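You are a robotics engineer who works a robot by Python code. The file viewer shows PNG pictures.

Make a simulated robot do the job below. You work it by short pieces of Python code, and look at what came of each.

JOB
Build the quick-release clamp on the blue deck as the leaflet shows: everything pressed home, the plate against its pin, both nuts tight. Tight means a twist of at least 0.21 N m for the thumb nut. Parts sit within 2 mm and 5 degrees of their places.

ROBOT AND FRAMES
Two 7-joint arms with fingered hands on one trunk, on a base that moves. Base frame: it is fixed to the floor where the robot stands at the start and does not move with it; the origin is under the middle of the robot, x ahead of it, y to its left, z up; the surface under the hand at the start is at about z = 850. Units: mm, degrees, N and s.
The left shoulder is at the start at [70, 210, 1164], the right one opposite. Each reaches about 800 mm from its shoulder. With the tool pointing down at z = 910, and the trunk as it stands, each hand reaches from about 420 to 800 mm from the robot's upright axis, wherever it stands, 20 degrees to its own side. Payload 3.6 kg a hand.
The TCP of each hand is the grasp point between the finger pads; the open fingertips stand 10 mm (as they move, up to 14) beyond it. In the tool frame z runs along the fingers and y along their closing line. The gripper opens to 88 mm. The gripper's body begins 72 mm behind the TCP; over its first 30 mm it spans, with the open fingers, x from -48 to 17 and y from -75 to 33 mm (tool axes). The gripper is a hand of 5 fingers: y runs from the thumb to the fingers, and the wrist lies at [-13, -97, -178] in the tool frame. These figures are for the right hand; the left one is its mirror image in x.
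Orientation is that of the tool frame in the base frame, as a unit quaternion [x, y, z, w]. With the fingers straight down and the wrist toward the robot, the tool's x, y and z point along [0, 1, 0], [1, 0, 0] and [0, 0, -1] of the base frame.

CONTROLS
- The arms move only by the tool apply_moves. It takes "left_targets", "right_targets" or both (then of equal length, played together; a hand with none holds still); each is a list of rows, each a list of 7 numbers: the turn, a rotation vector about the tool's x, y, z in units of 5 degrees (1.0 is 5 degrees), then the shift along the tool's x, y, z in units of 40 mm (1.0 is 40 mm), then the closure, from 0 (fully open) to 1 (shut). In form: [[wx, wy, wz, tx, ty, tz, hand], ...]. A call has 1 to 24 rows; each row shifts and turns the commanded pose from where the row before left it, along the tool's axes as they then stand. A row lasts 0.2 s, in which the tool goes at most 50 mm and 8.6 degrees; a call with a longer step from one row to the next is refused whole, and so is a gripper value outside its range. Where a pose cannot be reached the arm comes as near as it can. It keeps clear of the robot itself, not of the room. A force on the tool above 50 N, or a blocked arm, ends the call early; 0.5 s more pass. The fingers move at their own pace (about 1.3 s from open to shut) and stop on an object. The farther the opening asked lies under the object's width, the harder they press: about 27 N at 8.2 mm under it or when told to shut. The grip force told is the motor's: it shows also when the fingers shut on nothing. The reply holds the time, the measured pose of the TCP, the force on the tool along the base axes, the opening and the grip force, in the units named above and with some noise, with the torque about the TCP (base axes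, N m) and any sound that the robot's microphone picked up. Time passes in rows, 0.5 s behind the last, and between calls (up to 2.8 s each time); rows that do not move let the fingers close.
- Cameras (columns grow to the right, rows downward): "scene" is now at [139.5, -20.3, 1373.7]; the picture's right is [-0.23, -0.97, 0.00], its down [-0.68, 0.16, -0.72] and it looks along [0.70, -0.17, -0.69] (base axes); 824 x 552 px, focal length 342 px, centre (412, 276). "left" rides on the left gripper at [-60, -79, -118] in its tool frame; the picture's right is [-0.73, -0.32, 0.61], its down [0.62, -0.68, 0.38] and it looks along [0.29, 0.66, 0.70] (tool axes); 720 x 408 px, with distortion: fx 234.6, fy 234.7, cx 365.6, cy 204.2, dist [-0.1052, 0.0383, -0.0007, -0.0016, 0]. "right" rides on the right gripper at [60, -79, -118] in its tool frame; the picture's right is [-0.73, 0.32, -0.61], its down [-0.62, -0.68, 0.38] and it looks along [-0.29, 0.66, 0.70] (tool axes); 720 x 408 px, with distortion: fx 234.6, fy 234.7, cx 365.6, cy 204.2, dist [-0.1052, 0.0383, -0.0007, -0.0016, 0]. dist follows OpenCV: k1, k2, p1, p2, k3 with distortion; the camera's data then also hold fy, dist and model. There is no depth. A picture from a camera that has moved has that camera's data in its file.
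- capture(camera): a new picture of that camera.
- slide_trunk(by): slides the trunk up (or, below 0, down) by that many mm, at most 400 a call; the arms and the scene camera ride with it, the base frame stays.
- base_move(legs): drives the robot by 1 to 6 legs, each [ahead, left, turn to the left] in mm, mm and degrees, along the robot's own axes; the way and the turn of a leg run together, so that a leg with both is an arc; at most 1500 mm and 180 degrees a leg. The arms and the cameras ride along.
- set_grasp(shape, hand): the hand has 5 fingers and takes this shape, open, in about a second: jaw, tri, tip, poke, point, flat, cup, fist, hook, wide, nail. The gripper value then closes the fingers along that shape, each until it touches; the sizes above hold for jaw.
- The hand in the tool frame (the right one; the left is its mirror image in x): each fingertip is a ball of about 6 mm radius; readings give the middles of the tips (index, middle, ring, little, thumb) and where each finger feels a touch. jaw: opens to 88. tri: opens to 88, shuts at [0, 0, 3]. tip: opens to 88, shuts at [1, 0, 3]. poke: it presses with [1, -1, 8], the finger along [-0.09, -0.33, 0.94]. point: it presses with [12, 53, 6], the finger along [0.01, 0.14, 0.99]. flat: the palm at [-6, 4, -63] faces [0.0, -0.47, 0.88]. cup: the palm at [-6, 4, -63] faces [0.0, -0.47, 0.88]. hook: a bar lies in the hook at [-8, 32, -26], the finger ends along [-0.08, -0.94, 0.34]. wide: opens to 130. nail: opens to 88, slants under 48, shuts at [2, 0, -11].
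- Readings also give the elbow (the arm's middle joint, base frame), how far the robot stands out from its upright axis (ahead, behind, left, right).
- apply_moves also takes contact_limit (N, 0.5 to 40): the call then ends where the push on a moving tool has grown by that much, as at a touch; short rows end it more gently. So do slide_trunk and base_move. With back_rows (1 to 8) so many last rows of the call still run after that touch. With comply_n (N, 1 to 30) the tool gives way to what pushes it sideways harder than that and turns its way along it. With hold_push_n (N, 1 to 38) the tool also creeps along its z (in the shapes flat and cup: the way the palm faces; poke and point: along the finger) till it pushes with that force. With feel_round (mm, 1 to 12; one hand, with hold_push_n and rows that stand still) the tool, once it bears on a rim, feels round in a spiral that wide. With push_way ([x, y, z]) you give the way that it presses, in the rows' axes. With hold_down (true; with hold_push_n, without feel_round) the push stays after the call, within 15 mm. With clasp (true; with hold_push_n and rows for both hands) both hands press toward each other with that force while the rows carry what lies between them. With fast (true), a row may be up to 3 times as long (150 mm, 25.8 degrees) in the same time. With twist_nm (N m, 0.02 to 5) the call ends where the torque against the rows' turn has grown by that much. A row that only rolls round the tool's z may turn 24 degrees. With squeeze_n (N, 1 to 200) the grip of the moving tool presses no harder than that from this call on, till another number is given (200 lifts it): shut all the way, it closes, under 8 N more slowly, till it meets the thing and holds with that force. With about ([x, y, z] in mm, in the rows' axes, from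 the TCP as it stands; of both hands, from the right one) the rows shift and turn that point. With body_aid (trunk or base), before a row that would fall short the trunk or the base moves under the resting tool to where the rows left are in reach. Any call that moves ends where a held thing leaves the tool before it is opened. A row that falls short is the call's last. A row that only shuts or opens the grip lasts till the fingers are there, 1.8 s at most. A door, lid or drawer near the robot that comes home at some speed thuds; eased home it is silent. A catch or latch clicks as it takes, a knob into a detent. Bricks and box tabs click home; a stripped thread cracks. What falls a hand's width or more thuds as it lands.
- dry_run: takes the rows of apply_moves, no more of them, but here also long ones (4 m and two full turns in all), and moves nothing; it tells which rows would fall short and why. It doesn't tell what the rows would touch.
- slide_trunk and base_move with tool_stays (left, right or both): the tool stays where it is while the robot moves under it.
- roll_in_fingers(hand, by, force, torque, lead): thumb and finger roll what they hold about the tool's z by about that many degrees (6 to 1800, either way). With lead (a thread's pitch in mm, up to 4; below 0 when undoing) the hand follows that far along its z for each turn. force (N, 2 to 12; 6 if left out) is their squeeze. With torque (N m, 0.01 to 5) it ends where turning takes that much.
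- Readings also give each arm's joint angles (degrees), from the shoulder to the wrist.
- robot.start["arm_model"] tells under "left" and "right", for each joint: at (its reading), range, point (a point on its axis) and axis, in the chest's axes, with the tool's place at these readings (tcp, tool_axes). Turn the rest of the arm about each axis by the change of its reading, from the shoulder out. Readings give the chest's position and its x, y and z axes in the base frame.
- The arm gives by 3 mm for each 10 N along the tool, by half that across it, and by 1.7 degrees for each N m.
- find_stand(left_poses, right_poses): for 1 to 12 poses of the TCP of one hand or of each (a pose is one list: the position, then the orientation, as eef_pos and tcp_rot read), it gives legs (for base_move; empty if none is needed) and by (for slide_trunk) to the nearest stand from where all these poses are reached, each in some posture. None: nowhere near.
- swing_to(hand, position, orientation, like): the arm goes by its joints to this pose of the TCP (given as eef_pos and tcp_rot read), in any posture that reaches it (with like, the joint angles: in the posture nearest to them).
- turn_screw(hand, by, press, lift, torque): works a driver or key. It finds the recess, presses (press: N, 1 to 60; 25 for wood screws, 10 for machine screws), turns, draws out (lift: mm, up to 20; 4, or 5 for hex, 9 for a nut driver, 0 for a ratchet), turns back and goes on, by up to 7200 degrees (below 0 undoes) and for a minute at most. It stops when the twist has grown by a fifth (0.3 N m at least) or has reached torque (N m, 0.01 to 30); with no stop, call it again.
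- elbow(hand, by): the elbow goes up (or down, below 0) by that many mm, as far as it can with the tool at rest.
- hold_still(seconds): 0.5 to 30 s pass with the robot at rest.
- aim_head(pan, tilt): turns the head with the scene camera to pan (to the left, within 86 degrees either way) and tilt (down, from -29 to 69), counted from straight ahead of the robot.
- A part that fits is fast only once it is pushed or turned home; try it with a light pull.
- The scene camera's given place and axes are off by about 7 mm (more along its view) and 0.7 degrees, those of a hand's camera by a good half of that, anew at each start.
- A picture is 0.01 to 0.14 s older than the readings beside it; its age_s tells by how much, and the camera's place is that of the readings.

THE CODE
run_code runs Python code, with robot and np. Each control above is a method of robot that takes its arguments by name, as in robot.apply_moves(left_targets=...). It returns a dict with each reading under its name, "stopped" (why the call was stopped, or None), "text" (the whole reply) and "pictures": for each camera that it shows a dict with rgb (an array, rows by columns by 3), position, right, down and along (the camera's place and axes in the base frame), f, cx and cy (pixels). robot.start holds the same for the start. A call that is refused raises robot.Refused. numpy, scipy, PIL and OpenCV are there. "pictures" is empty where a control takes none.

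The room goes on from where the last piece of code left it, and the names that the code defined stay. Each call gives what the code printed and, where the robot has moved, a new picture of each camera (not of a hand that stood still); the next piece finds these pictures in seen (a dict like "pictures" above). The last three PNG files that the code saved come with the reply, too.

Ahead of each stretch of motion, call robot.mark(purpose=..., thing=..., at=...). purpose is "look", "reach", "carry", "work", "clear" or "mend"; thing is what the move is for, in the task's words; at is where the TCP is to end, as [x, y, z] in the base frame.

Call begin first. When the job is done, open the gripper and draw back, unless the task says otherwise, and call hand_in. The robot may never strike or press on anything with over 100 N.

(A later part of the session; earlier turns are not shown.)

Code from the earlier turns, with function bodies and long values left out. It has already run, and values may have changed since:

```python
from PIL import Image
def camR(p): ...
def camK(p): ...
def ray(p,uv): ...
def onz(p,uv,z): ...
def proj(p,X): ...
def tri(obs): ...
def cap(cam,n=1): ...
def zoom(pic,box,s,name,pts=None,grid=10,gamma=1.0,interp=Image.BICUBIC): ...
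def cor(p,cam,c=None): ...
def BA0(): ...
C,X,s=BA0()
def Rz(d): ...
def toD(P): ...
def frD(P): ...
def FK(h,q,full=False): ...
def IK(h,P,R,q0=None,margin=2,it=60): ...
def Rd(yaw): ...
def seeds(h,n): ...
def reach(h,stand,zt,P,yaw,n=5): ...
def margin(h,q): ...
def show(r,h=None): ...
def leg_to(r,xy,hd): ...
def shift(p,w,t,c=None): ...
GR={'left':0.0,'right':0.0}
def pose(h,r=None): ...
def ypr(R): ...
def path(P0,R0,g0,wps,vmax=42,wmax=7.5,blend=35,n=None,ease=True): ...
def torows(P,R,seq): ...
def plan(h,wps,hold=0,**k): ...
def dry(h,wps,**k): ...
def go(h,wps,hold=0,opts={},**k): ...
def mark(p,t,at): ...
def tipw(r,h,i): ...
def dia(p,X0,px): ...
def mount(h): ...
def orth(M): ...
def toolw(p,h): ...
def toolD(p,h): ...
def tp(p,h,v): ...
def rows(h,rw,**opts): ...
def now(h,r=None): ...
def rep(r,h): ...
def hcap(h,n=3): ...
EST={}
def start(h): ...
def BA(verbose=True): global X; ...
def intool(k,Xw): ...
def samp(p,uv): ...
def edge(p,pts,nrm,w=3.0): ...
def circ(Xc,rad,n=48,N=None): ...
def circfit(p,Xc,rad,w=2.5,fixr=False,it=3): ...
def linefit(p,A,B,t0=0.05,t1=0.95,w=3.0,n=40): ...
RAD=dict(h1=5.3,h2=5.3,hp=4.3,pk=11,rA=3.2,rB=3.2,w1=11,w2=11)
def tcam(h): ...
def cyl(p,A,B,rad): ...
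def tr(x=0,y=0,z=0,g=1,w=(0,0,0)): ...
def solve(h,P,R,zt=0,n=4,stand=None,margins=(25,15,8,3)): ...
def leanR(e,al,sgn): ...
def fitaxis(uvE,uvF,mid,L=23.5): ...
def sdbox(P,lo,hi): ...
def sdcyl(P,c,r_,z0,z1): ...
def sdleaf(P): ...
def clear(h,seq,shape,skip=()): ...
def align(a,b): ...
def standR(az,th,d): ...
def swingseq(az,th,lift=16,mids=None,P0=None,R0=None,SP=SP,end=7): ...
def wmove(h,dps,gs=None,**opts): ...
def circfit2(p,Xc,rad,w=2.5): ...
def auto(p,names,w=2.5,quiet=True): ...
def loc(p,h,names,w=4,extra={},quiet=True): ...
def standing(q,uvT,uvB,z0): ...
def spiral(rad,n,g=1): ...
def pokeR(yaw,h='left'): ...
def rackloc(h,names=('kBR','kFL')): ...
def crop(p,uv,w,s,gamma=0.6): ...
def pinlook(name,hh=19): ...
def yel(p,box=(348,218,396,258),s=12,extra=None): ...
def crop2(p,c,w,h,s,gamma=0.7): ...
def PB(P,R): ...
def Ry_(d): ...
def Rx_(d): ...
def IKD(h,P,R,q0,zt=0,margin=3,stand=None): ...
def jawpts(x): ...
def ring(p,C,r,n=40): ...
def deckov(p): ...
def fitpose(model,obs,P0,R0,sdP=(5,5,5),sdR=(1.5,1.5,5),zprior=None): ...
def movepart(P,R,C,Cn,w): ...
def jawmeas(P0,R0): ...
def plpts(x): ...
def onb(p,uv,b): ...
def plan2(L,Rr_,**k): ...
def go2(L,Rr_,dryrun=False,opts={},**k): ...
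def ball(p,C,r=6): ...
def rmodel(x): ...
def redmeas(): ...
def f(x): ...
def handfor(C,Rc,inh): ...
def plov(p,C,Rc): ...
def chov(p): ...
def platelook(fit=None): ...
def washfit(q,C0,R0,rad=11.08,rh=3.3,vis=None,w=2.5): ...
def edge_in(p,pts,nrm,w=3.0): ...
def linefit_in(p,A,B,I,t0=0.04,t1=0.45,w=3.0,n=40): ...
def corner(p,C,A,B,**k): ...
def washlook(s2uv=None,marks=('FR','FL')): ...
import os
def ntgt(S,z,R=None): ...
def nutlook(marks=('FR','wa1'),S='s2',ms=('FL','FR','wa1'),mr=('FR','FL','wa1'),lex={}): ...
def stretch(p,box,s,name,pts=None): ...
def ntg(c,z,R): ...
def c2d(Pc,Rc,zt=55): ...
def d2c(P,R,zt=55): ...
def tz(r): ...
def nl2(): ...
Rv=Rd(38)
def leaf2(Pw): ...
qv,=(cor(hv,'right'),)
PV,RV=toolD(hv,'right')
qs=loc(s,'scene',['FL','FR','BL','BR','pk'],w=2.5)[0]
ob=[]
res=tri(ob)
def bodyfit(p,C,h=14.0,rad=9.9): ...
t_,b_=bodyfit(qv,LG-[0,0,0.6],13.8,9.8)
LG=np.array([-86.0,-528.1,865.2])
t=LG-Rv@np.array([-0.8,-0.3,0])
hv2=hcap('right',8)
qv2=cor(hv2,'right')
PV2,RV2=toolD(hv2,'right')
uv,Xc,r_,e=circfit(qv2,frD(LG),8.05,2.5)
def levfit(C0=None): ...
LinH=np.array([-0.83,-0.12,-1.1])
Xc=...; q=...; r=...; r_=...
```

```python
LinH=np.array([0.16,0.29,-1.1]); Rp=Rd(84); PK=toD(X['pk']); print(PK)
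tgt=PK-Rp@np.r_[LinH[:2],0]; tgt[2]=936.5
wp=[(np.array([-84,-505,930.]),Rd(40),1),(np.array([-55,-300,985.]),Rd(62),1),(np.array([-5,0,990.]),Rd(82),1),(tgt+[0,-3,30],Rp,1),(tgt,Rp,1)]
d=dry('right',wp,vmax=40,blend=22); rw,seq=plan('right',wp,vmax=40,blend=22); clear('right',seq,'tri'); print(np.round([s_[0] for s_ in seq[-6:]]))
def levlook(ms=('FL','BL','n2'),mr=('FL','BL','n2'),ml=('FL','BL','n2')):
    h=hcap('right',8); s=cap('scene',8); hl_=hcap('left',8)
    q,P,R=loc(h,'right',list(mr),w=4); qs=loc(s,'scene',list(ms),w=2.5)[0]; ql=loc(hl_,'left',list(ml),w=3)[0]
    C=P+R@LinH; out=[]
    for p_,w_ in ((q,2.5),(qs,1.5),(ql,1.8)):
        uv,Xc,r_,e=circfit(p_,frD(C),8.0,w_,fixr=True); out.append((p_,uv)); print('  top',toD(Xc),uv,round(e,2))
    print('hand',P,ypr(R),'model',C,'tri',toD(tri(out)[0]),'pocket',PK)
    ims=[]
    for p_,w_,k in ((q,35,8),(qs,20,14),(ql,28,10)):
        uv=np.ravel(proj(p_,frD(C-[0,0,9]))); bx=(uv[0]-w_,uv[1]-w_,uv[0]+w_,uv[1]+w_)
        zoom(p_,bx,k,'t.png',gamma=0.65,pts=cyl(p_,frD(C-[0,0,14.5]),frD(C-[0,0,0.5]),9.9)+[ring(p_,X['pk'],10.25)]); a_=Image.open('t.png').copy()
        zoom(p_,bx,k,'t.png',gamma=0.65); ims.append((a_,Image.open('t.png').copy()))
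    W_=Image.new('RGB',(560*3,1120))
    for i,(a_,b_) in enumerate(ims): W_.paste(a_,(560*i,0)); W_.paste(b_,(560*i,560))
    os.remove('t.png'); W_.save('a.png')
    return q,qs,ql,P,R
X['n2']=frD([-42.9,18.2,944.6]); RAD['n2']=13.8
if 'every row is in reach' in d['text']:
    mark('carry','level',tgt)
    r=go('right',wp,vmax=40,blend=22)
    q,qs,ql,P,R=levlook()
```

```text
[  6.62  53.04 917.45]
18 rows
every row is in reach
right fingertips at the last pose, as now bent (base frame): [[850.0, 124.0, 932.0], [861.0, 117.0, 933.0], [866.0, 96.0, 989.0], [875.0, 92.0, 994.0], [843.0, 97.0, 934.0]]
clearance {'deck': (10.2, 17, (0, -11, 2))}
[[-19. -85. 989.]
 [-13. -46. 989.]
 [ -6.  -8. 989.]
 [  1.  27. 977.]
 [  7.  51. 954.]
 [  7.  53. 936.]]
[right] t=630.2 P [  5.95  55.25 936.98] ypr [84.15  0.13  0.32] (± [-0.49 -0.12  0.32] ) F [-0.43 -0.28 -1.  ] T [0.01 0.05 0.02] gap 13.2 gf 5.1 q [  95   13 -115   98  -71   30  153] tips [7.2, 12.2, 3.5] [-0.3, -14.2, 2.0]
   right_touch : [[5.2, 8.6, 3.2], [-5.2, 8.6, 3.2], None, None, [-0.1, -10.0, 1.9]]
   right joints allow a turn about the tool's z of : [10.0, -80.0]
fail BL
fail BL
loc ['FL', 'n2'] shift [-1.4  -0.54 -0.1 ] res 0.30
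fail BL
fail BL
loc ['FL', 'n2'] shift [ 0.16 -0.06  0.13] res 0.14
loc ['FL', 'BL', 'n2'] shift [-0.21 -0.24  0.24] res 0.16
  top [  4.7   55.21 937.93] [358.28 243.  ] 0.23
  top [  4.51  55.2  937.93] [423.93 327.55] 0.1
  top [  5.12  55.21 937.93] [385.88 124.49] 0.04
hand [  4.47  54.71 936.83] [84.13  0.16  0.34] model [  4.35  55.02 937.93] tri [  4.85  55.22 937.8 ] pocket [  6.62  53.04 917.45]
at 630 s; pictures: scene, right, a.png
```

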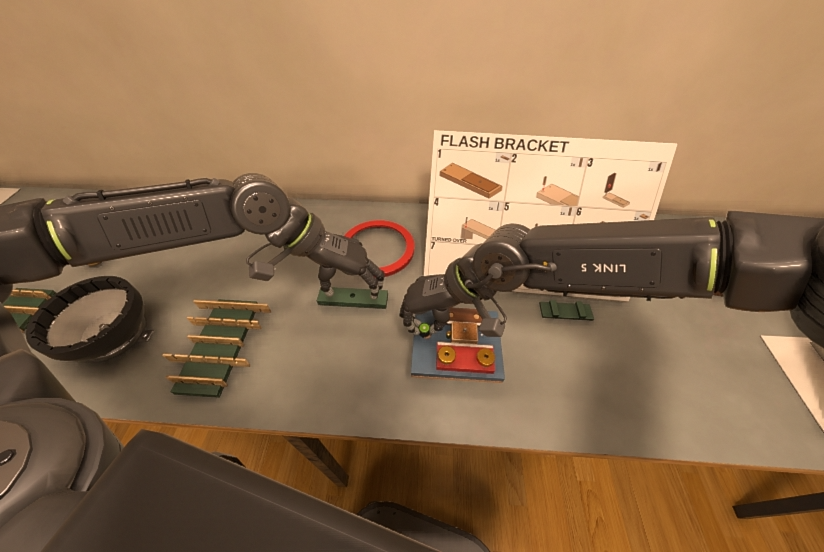

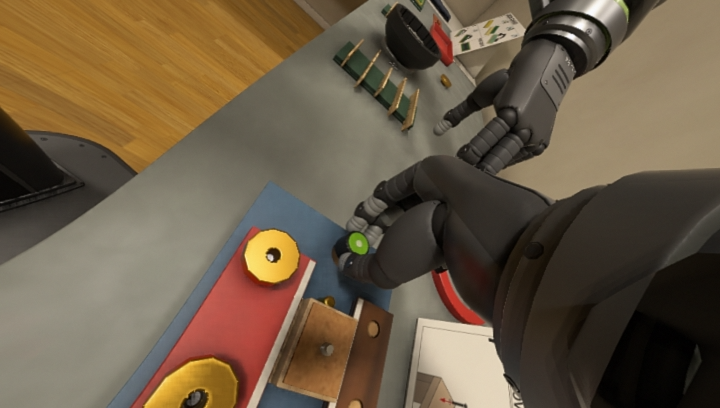

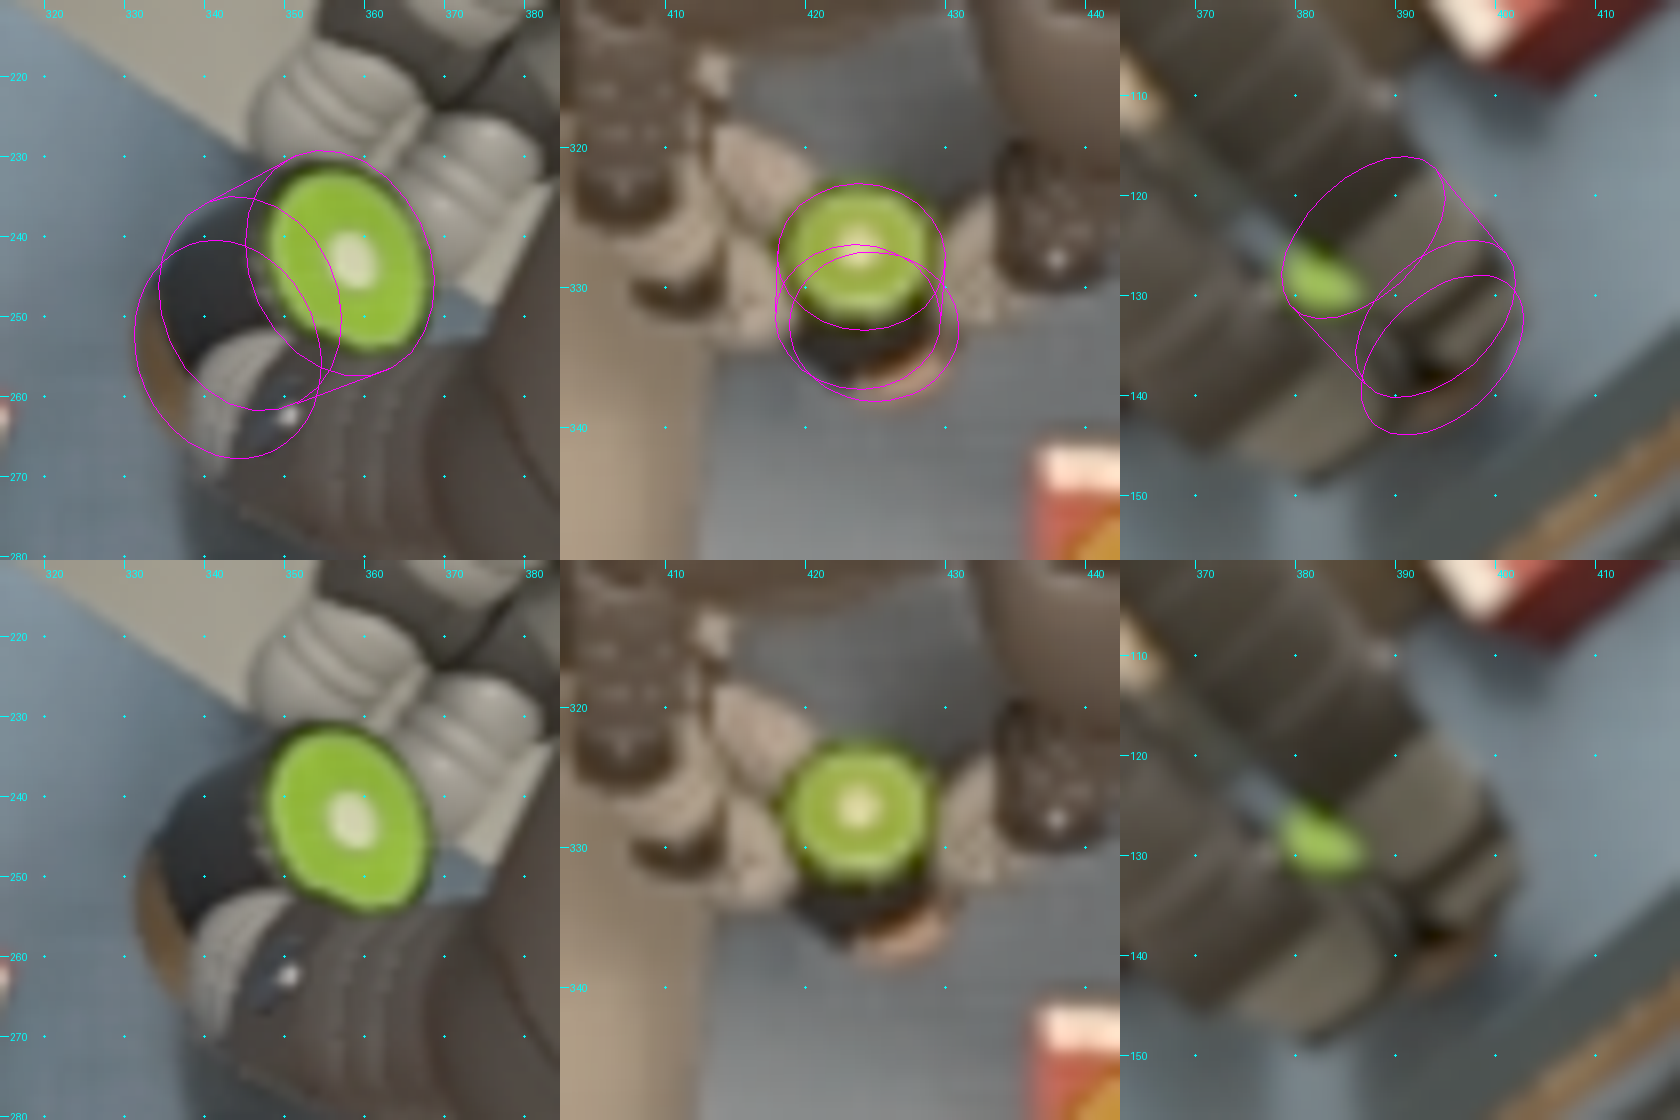

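```python
LinH=np.array([-0.1,0.45,-1.1])
r=wmove('right',[[1.95,-2.15,-2],[1.95,-2.15,-4.2]])
q,qs,ql,P,R=levlook(ms=('FL','FR','n2','n1'),mr=('FL','n2'))
zoom(q,(235,220,405,408),6,'b.png',gamma=0.7)
```

```text
[right] t=631.9 P [  7.    50.8  932.27] ypr [84.24  0.06  0.06] (± [ 0.73 -0.78  0.93] ) F [0.67 0.48 0.9 ] T [-0.01 -0.01 -0.01] gap 13.6 gf 4.8 q [  94   13 -116   98  -71   30  152] tips [7.2, 12.2, 3.5] [-0.7, -15.0, 2.3]
   right_touch : [[6.2, 7.6, 3.3], [-5.0, 7.7, 3.6], None, None, [-1.5, -9.7, 1.6]]
   right joints allow a turn about the tool's z of : [10.0, -80.0]
loc ['FL', 'n2'] shift [-0.78  0.17 -0.  ] res 0.22
fail FR
fail FR
loc ['FL', 'n2', 'n1'] shift [-0.19 -0.14 -0.04] res 0.19
loc ['FL', 'BL', 'n2'] shift [-0.23 -0.2   0.22] res 0.13
  top [  6.78  51.26 933.34] [358.65 243.57] 0.19
  top [  5.91  50.79 933.34] [426.8 328. ] 0.17
  top [  6.9   50.6  933.34] [385.47 125.5 ] 0.07
hand [  6.15  50.98 932.24] [84.32  0.09  0.06] model [  6.29  51.42 933.34] tri [  6.5   50.92 933.44] pocket [  6.62  53.04 917.45]
at 632 s; pictures: scene, right, a.png, b.png
```

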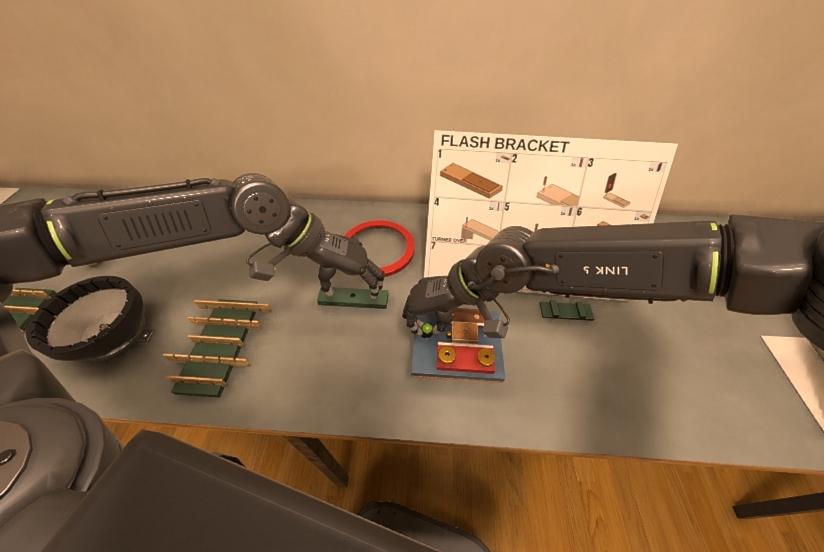

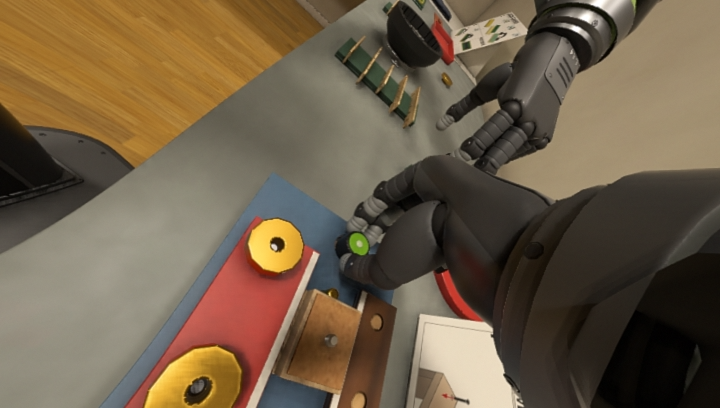

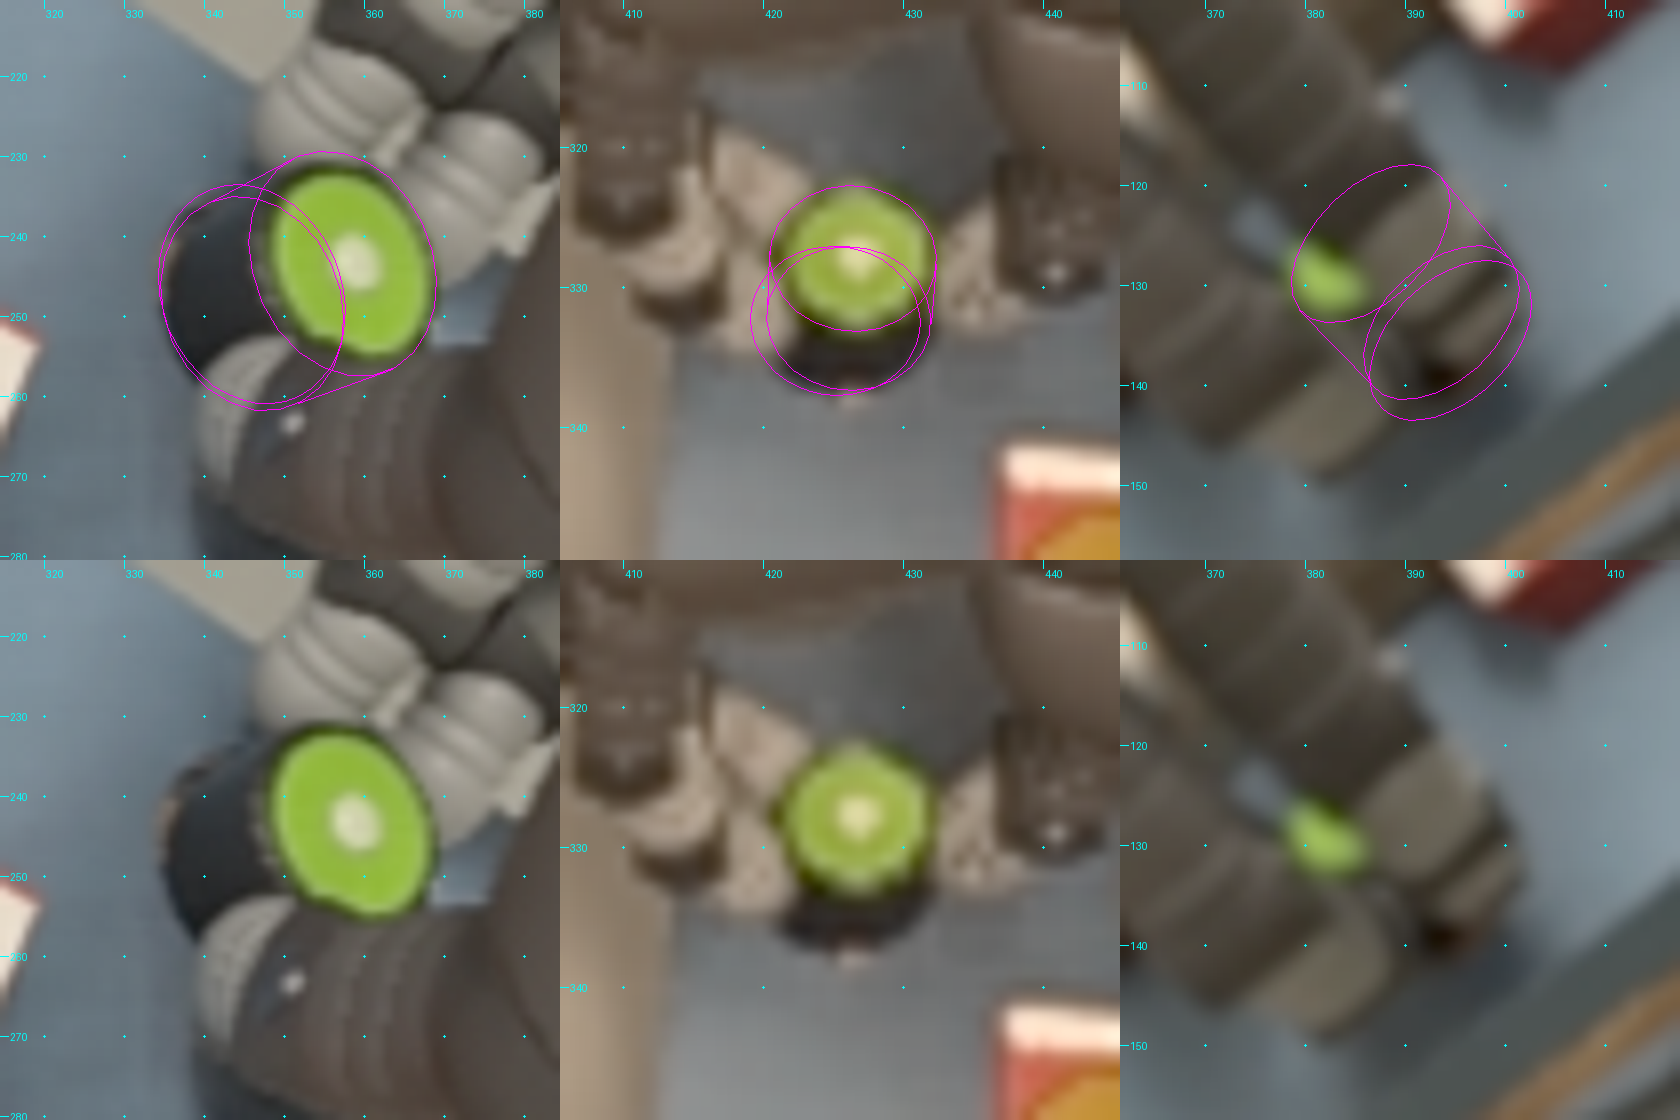

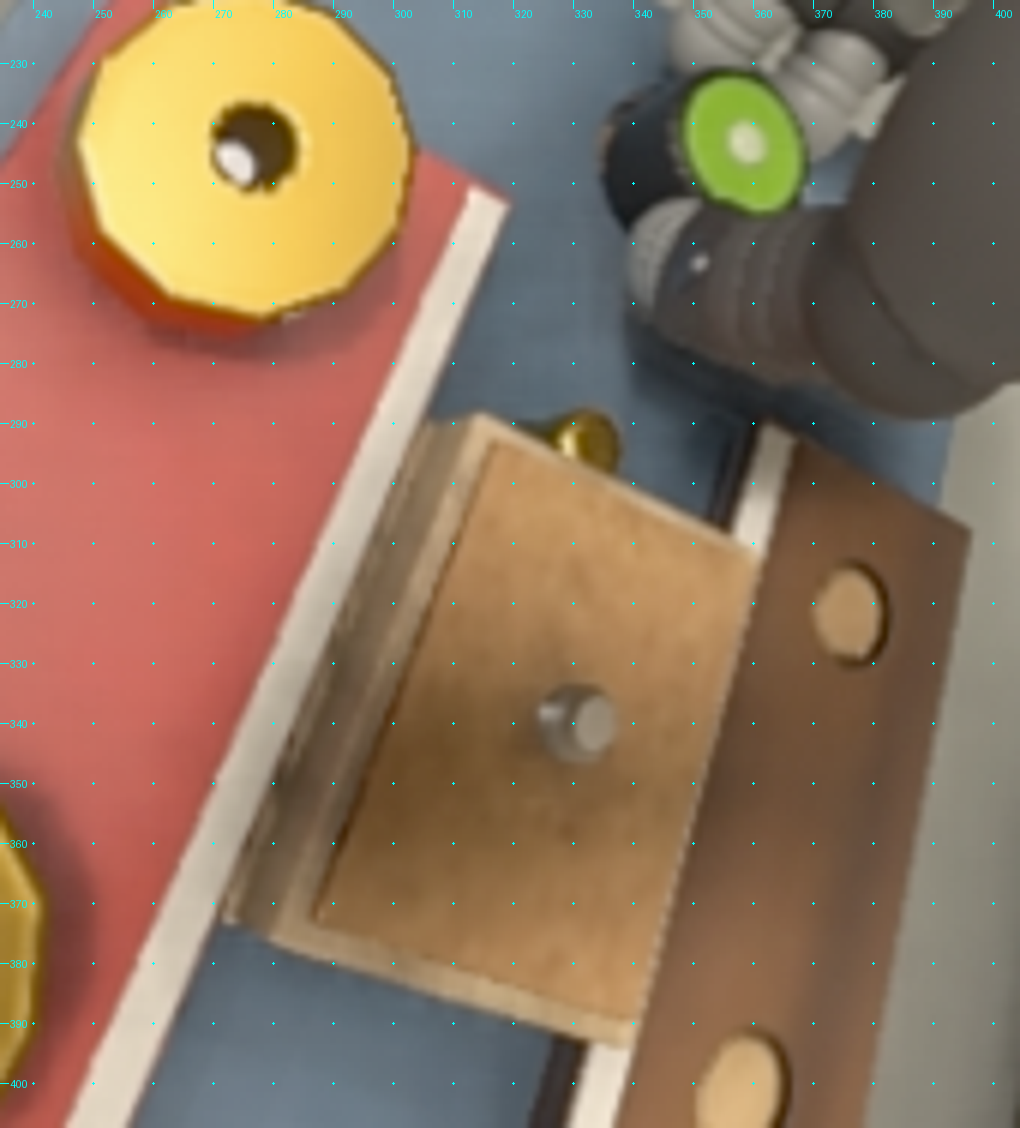

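```python
LinH=np.array([-0.4,0.2,-1.1])
r=wmove('right',[[0.15,1.8,-0.2]])
q,qs,ql,P,R=levlook(ms=('FL','FR','n2','n1'),mr=('FL','n2'))
```

```text
[right] t=632.4 P [  7.24  51.8  931.88] ypr [84.14  0.16  0.05] (± [-0.14 -0.21  0.72] ) F [-0.07  0.19  1.3 ] T [-0.03  0.01  0.  ] gap 13.6 gf 5.2 q [  94   13 -116   97  -71   30  152] tips [7.0, 11.4, 4.2] [-0.7, -15.0, 2.3]
   right_touch : [[5.3, 8.1, 3.0], [-4.8, 7.9, 2.2], None, None, [-1.4, -10.9, 1.9]]
   right joints allow a turn about the tool's z of : [10.0, -80.0]
loc ['FL', 'n2'] shift [-0.83 -0.4   0.25] res 0.31
fail FR
loc ['FL', 'n2', 'n1'] shift [-0.25 -0.   -0.06] res 0.31
loc ['FL', 'BL', 'n2'] shift [-0.22 -0.1   0.19] res 0.17
  top [  7.06  52.01 933.2 ] [358.89 243.28] 0.23
  top [  6.15  51.81 933.2 ] [426.14 327.8 ] 0.17
  top [  7.47  51.07 933.2 ] [385.28 126.32] 0.05
hand [  6.32  51.43 932.1 ] [84.18  0.23  0.05] model [  6.74  51.59 933.2 ] tri [  6.86  51.77 933.36] pocket [  6.62  53.04 917.45]
at 632 s; pictures: scene, a.png
```

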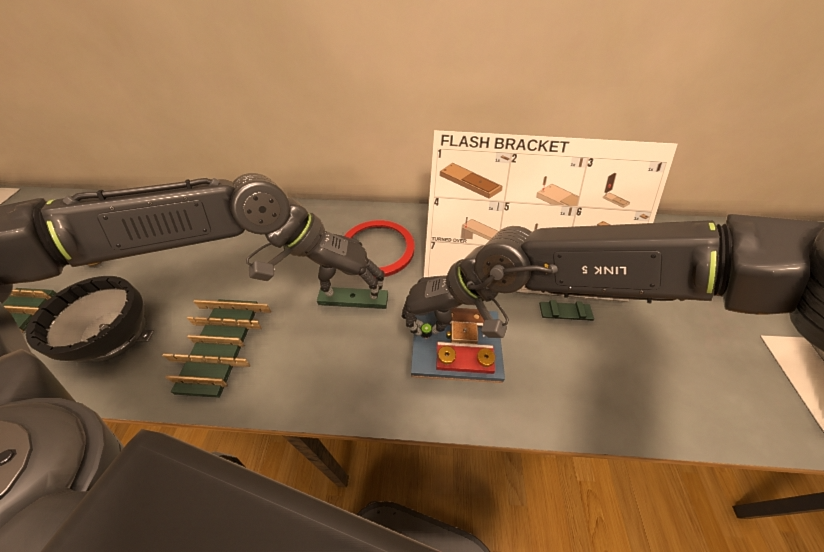

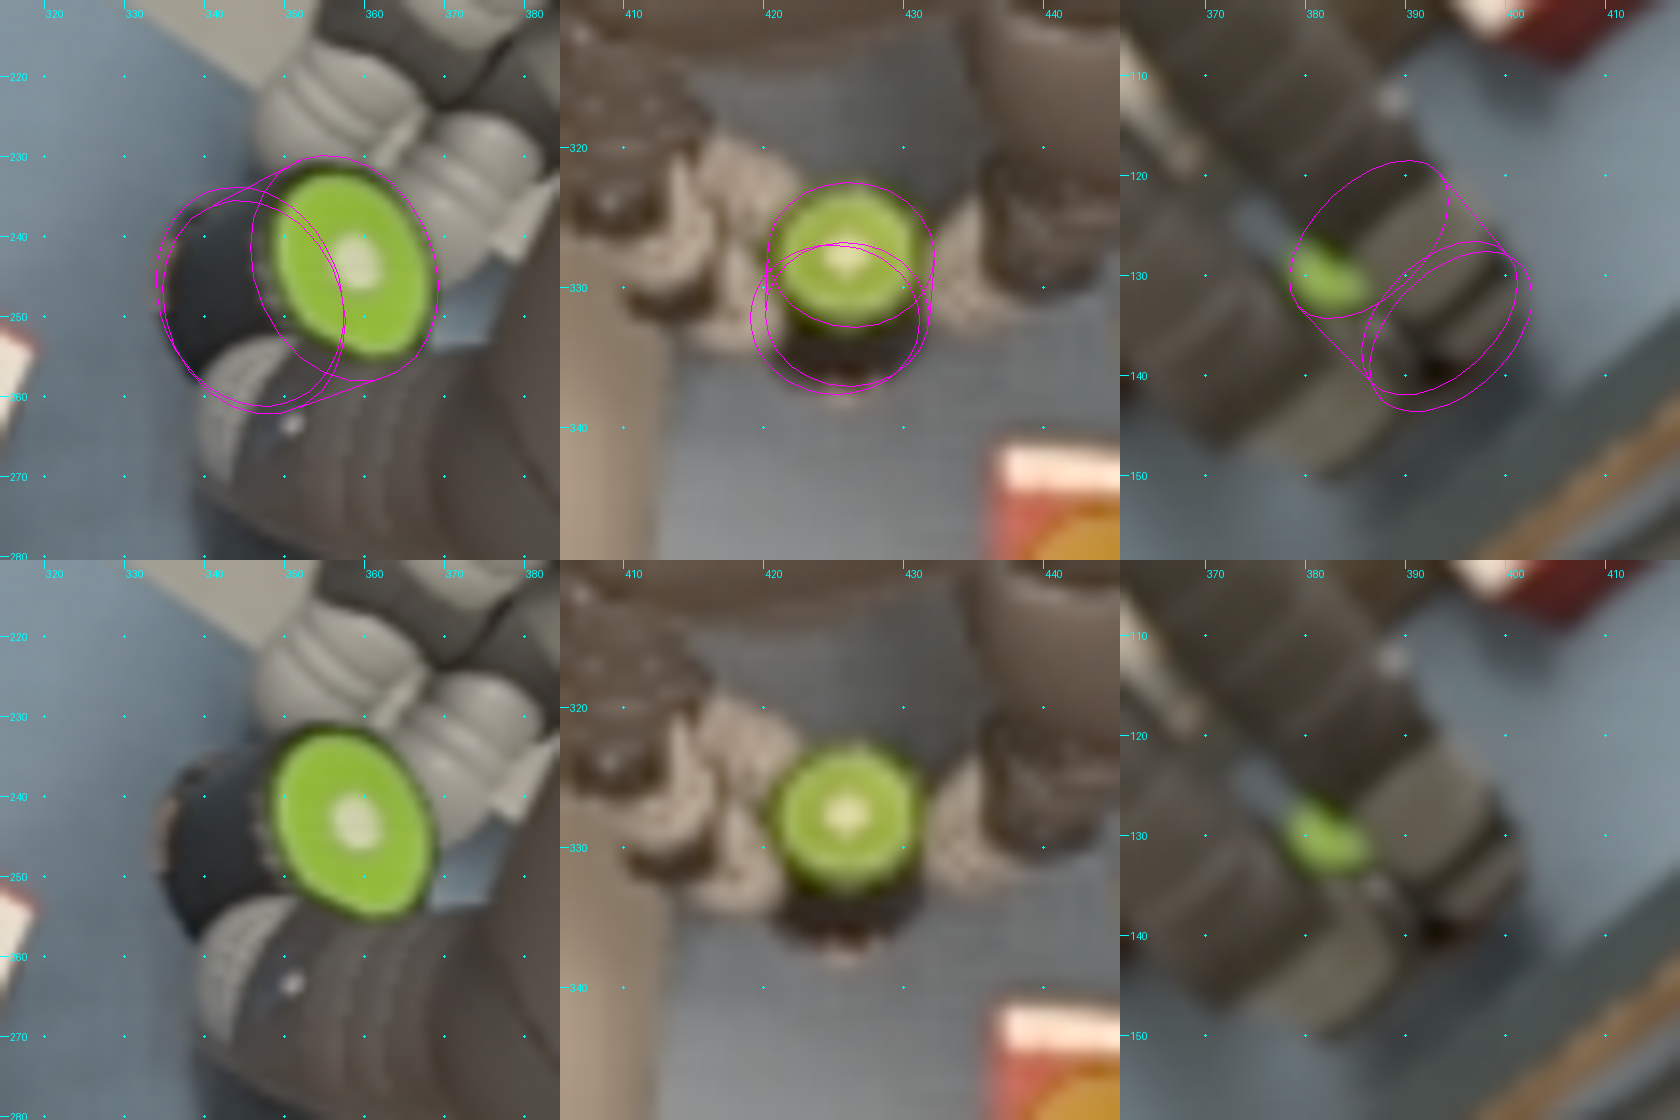

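```python
r=wmove('right',[[-0.1,1.3,0.0]]*4)
q,qs,ql,P,R=levlook(ms=('FL','FR','n2','n1'),mr=('FL','n2'))
```

```text
[right] t=633.6 P [  7.68  53.8  932.04] ypr [84.12  0.11  0.05] (± [ 0.08 -0.11  0.66] ) F [-0.24 -0.74  0.4 ] T [-0.04 -0.03  0.03] gap 10.9 gf 5.3 q [  94   13 -116   97  -71   30  152] tips [8.0, 10.6, 3.9] [-0.3, -15.2, 2.9]
   left_mean force : [-0.12, 0.13, -0.01]
   right_mean force : [-0.48, -0.69, 0.52]
   right_touch : [[5.8, 7.5, 3.6], [-5.4, 7.3, 3.1], None, None, [0.1, -10.8, 2.8]]
   right joints allow a turn about the tool's z of : [10.0, -80.0]
loc ['FL', 'n2'] shift [-0.96 -0.75 -0.78] res 0.07
fail FR
loc ['FL', 'FR', 'n2', 'n1'] shift [ 0.03 -0.07  0.07] res 0.21
loc ['FL', 'BL', 'n2'] shift [-0.22 -0.16  0.29] res 0.13
  top [  6.28  52.49 932.32] [357.14 243.8 ] 0.08
  top [  5.77  53.06 932.32] [425.18 328.57] 0.11
  top [  6.63  52.73 932.32] [386.96 127.22] 0.03
hand [  6.71  53.01 931.22] [84.11  0.17  0.03] model [  7.13  53.17 932.32] tri [  6.38  52.8  932.05] pocket [  6.62  53.04 917.45]
at 634 s; pictures: scene, a.png
```

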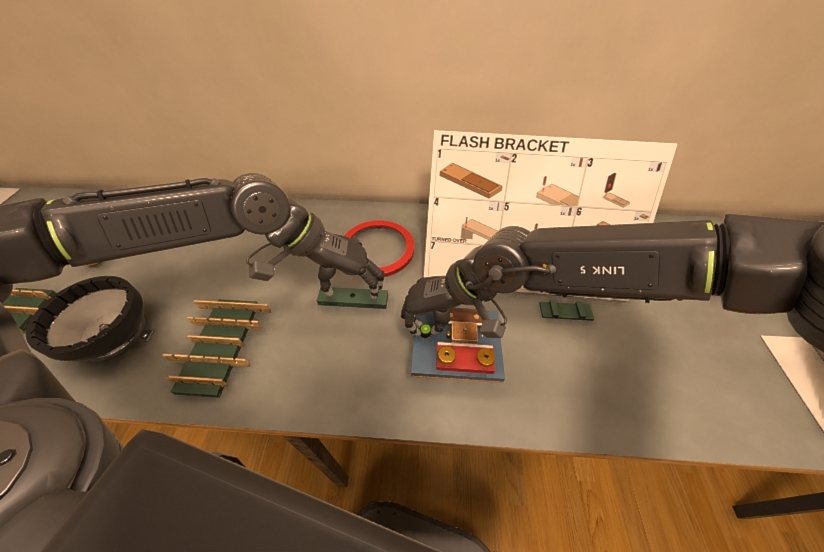

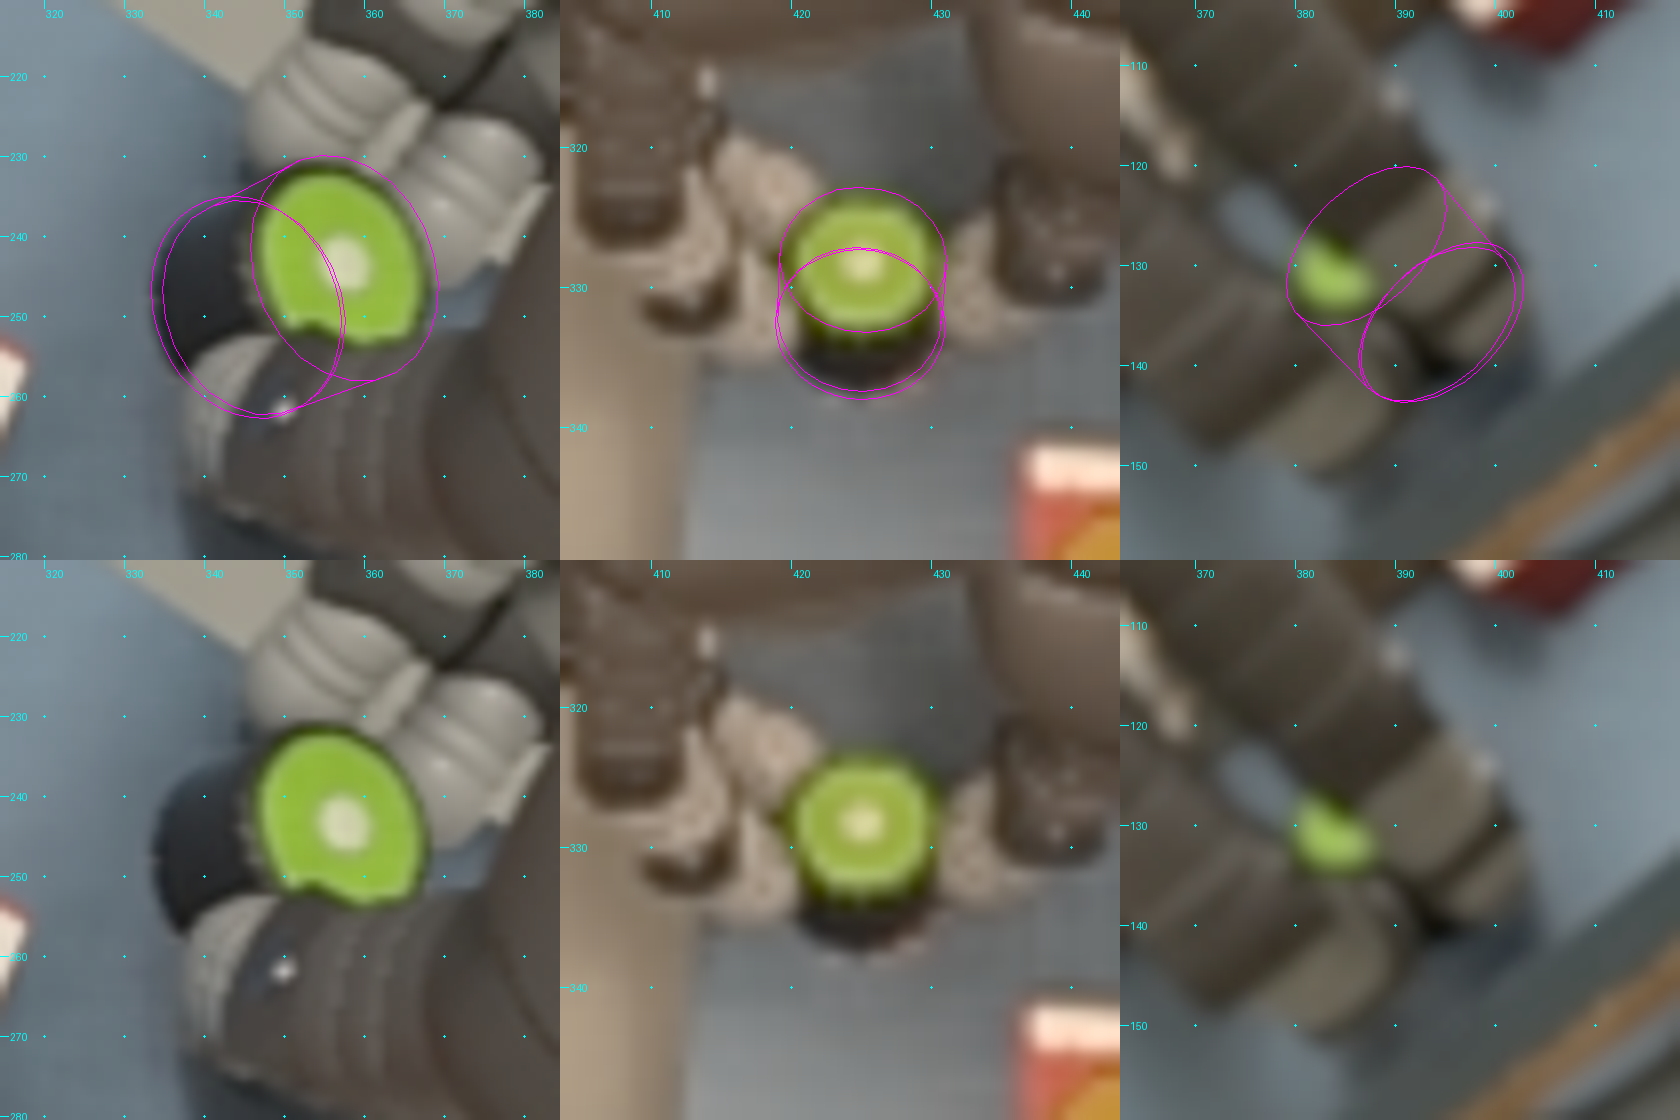

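```python
mark('work','level',[6.7,53,929])
r=rows('right',[tr()]*7,hold_push_n=3)
LinH=np.array([0.1,-0.1,-1.1])
q,qs,ql,P,R=levlook(ms=('FL','FR','n2','n1'),mr=('FL','n2'))
```

```text
[right] t=635.1 P [  7.21  53.93 928.83] ypr [84.25  0.26  0.07] (± [ 0.13 -0.52 -0.23] ) F [-0.65 -1.88  4.1 ] T [-0.07  0.03  0.03] gap 10.8 gf 5.5 q [  94   13 -116   97  -71   30  152] tips [8.0, 10.6, 3.9] [1.1, -14.8, 2.8]
   left_mean force : [0.01, 0.27, -0.08]
   right_mean force : [-0.37, -1.07, 1.38]
   right_touch : [[5.8, 7.5, 4.8], [-4.2, 6.3, 3.4], None, None, [2.3, -14.5, 6.5]]
   right joints allow a turn about the tool's z of : [10.0, -80.0]
loc ['FL', 'n2'] shift [-0.98 -0.9  -0.17] res 0.23
fail FR
fail FR
loc ['FL', 'n2', 'n1'] shift [ 0.   -0.2   0.17] res 0.36
loc ['FL', 'BL', 'n2'] shift [-0.17 -0.11  0.19] res 0.18
  top [  5.8   52.49 929.72] [357.2  243.86] 0.07
  top [  5.45  52.6  929.72] [425.15 329.47] 0.1
  top [  6.45  53.45 929.72] [388.56 129.08] 0.02
hand [  6.17  53.02 928.62] [84.32  0.33  0.03] model [  6.06  52.94 929.72] tri [  6.21  52.72 929.04] pocket [  6.62  53.04 917.45]
at 635 s; pictures: scene, right, a.png
```

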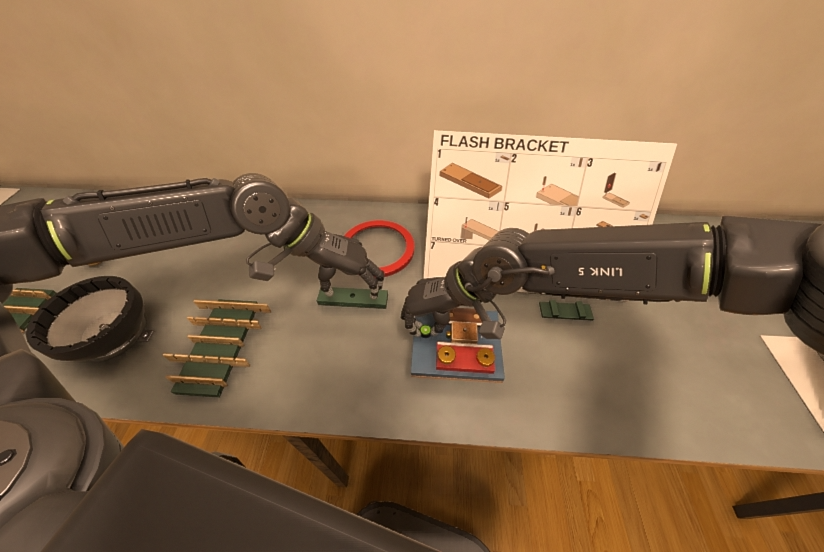

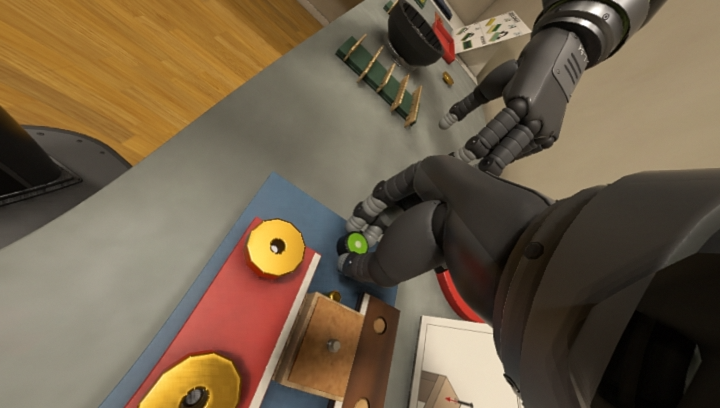

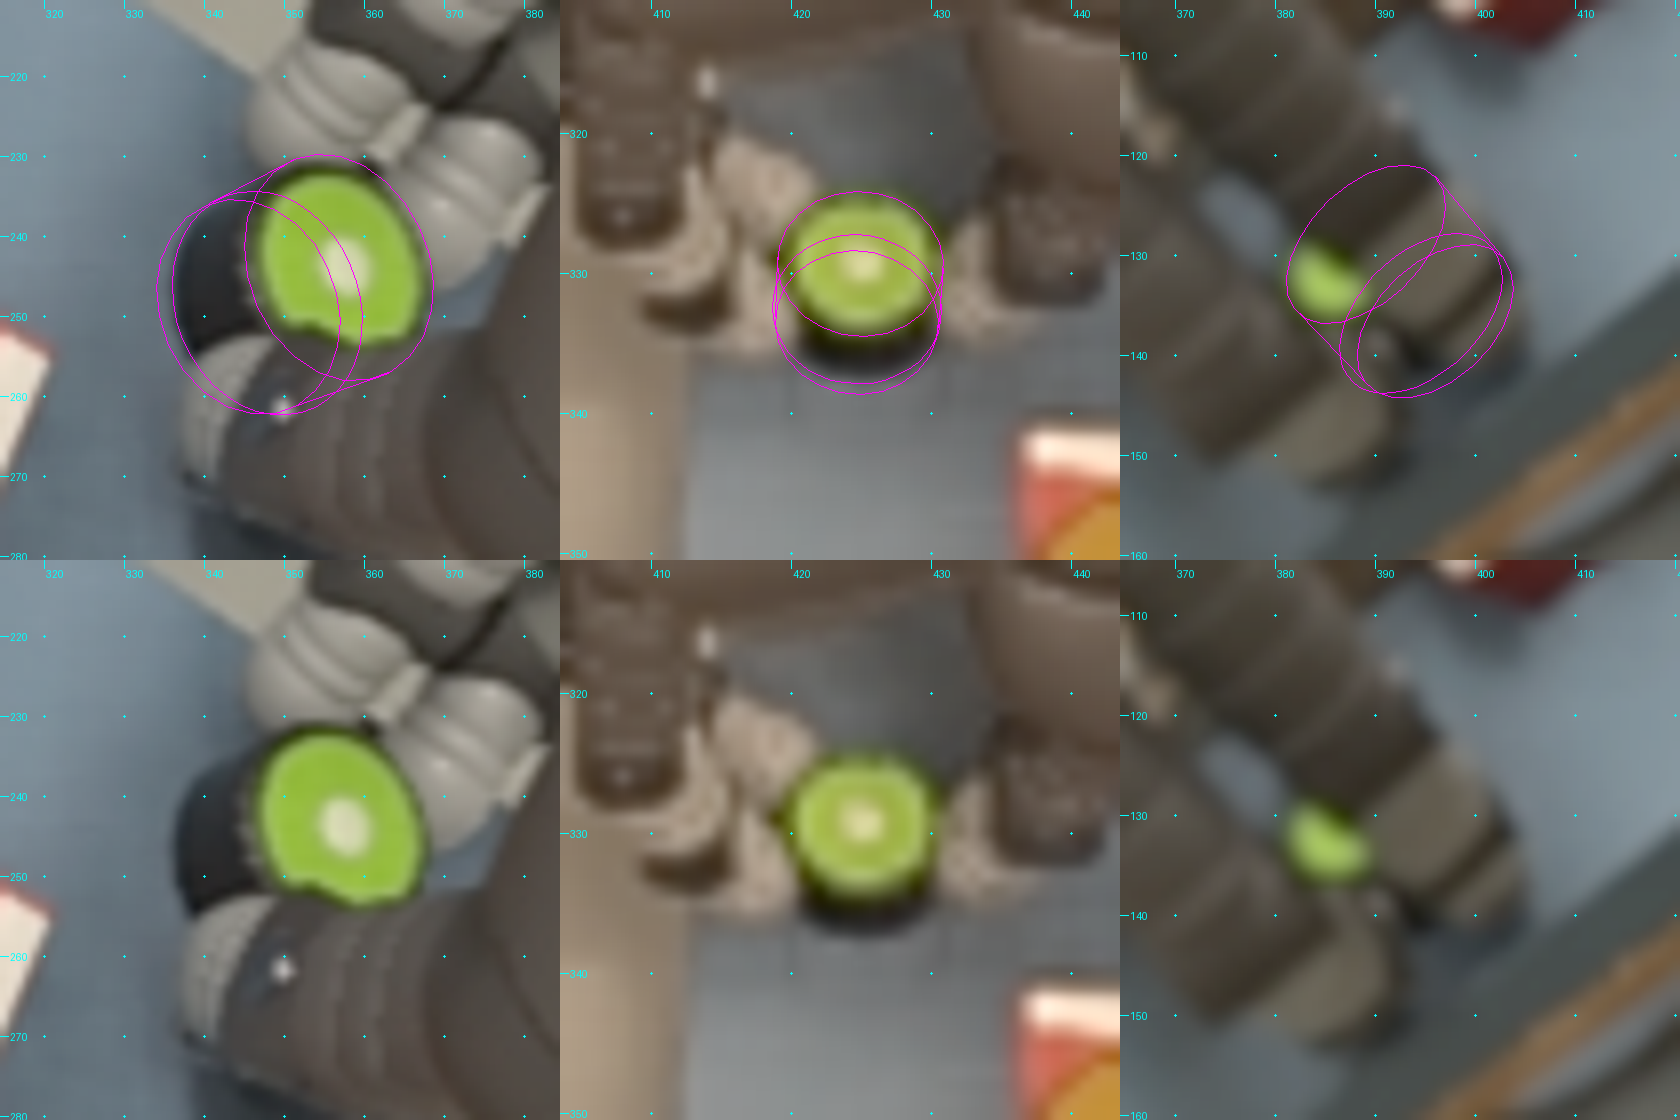

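```python
mark('clear','level',[-10,-150,1000])
r=rows('right',[tr(z=-1.2,g=.72),tr(g=.69),tr(g=.69)])
r=wmove('right',[[0,0,8],[0,0,26]])
r=robot.set_grasp(shape='poke',hand='left'); GR['left']=0; rep(r,'left')
h=hcap('right',8); s=cap('scene',8); hl_=hcap('left',8)
q,P,R=loc(h,'right',['FL','n2'],w=4); qs=loc(s,'scene',['FL','FR','n2','n1'],w=2.5)[0]; ql,PL,RL=loc(hl_,'left',['FL','BL','n2'],w=3)
out=[]
for p_ in (q,qs,ql):
    uv,Xc,r_,e=circfit(p_,frD([6.5,53,928.5]),8.0,2,fixr=True); out.append((p_,uv)); print(toD(Xc),uv,e)
LT=toD(tri(out)[0]); print(LT)
zoom(q,(300,215,380,295),10,'a.png',gamma=0.7,pts=[ring(q,X['pk'],10.25)]); zoom(ql,(360,100,420,160),14,'b.png',gamma=0.7,pts=[ring(ql,X['pk'],10.25)])
```

```text
[right] t=637.0 P [  7.14  54.1  928.49] ypr [84.25  0.16  0.04] (± [ 0.12 -0.5  -0.19] ) F [ 0.17 -0.69 -0.3 ] T [-0.01  0.02 -0.02] gap 27.5 gf 0.0 q [  94   13 -116   97  -71   30  152] tips [6.8, 18.6, 4.1] [-0.2, -20.5, 1.6]
   left_mean force : [0.12, -0.04, -0.1]
   right_mean force : [0.37, -0.07, 0.0]
   right joints allow a turn about the tool's z of : [10.0, -80.0]
[right] t=637.9 P [  6.38  54.88 953.84] ypr [84.24  0.11  0.05] (± [ 0.7  -0.28  0.06] ) F [-0.37  0.93 -0.7 ] T [ 0.03 -0.01  0.  ] gap 27.5 gf 0.0 q [  96   14 -114   99  -70   32  153] tips [6.8, 18.6, 4.1] [-0.2, -20.5, 1.6]
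   right joints allow a turn about the tool's z of : [10.0, -80.0]
[left] t=639.5 P [ 47.49 179.42 967.41] ypr [-84.28  -0.14   0.15] (± [ 0.15 -0.52 -0.01] ) F [-0.19  0.46 -0.3 ] T [-0.    0.01  0.02] gap 0.0 gf 0.0 q [ 75  77 -88 119 102 -48 -36] tips [-1.5, 3.0, 3.6] [-10.0, 1.6, -31.8]
loc ['FL', 'n2'] shift [-0.4  -1.04 -0.21] res 0.15
fail FR
fail FR
loc ['FL', 'n2', 'n1'] shift [-0.24 -0.01 -0.04] res 0.23
loc ['FL', 'BL', 'n2'] shift [-0.19 -0.06  0.25] res 0.13
[  6.63  53.   928.5 ] [337.74 253.44] 0.02185463849801087
[  5.74  52.95 928.5 ] [425.33 329.44] 0.09732050236190042
[  6.65  52.8  928.5 ] [388.93 129.3 ] 0.15285896431410376
[  6.4   52.93 928.4 ]
at 640 s; pictures: scene, right, left, a.png, b.png
```

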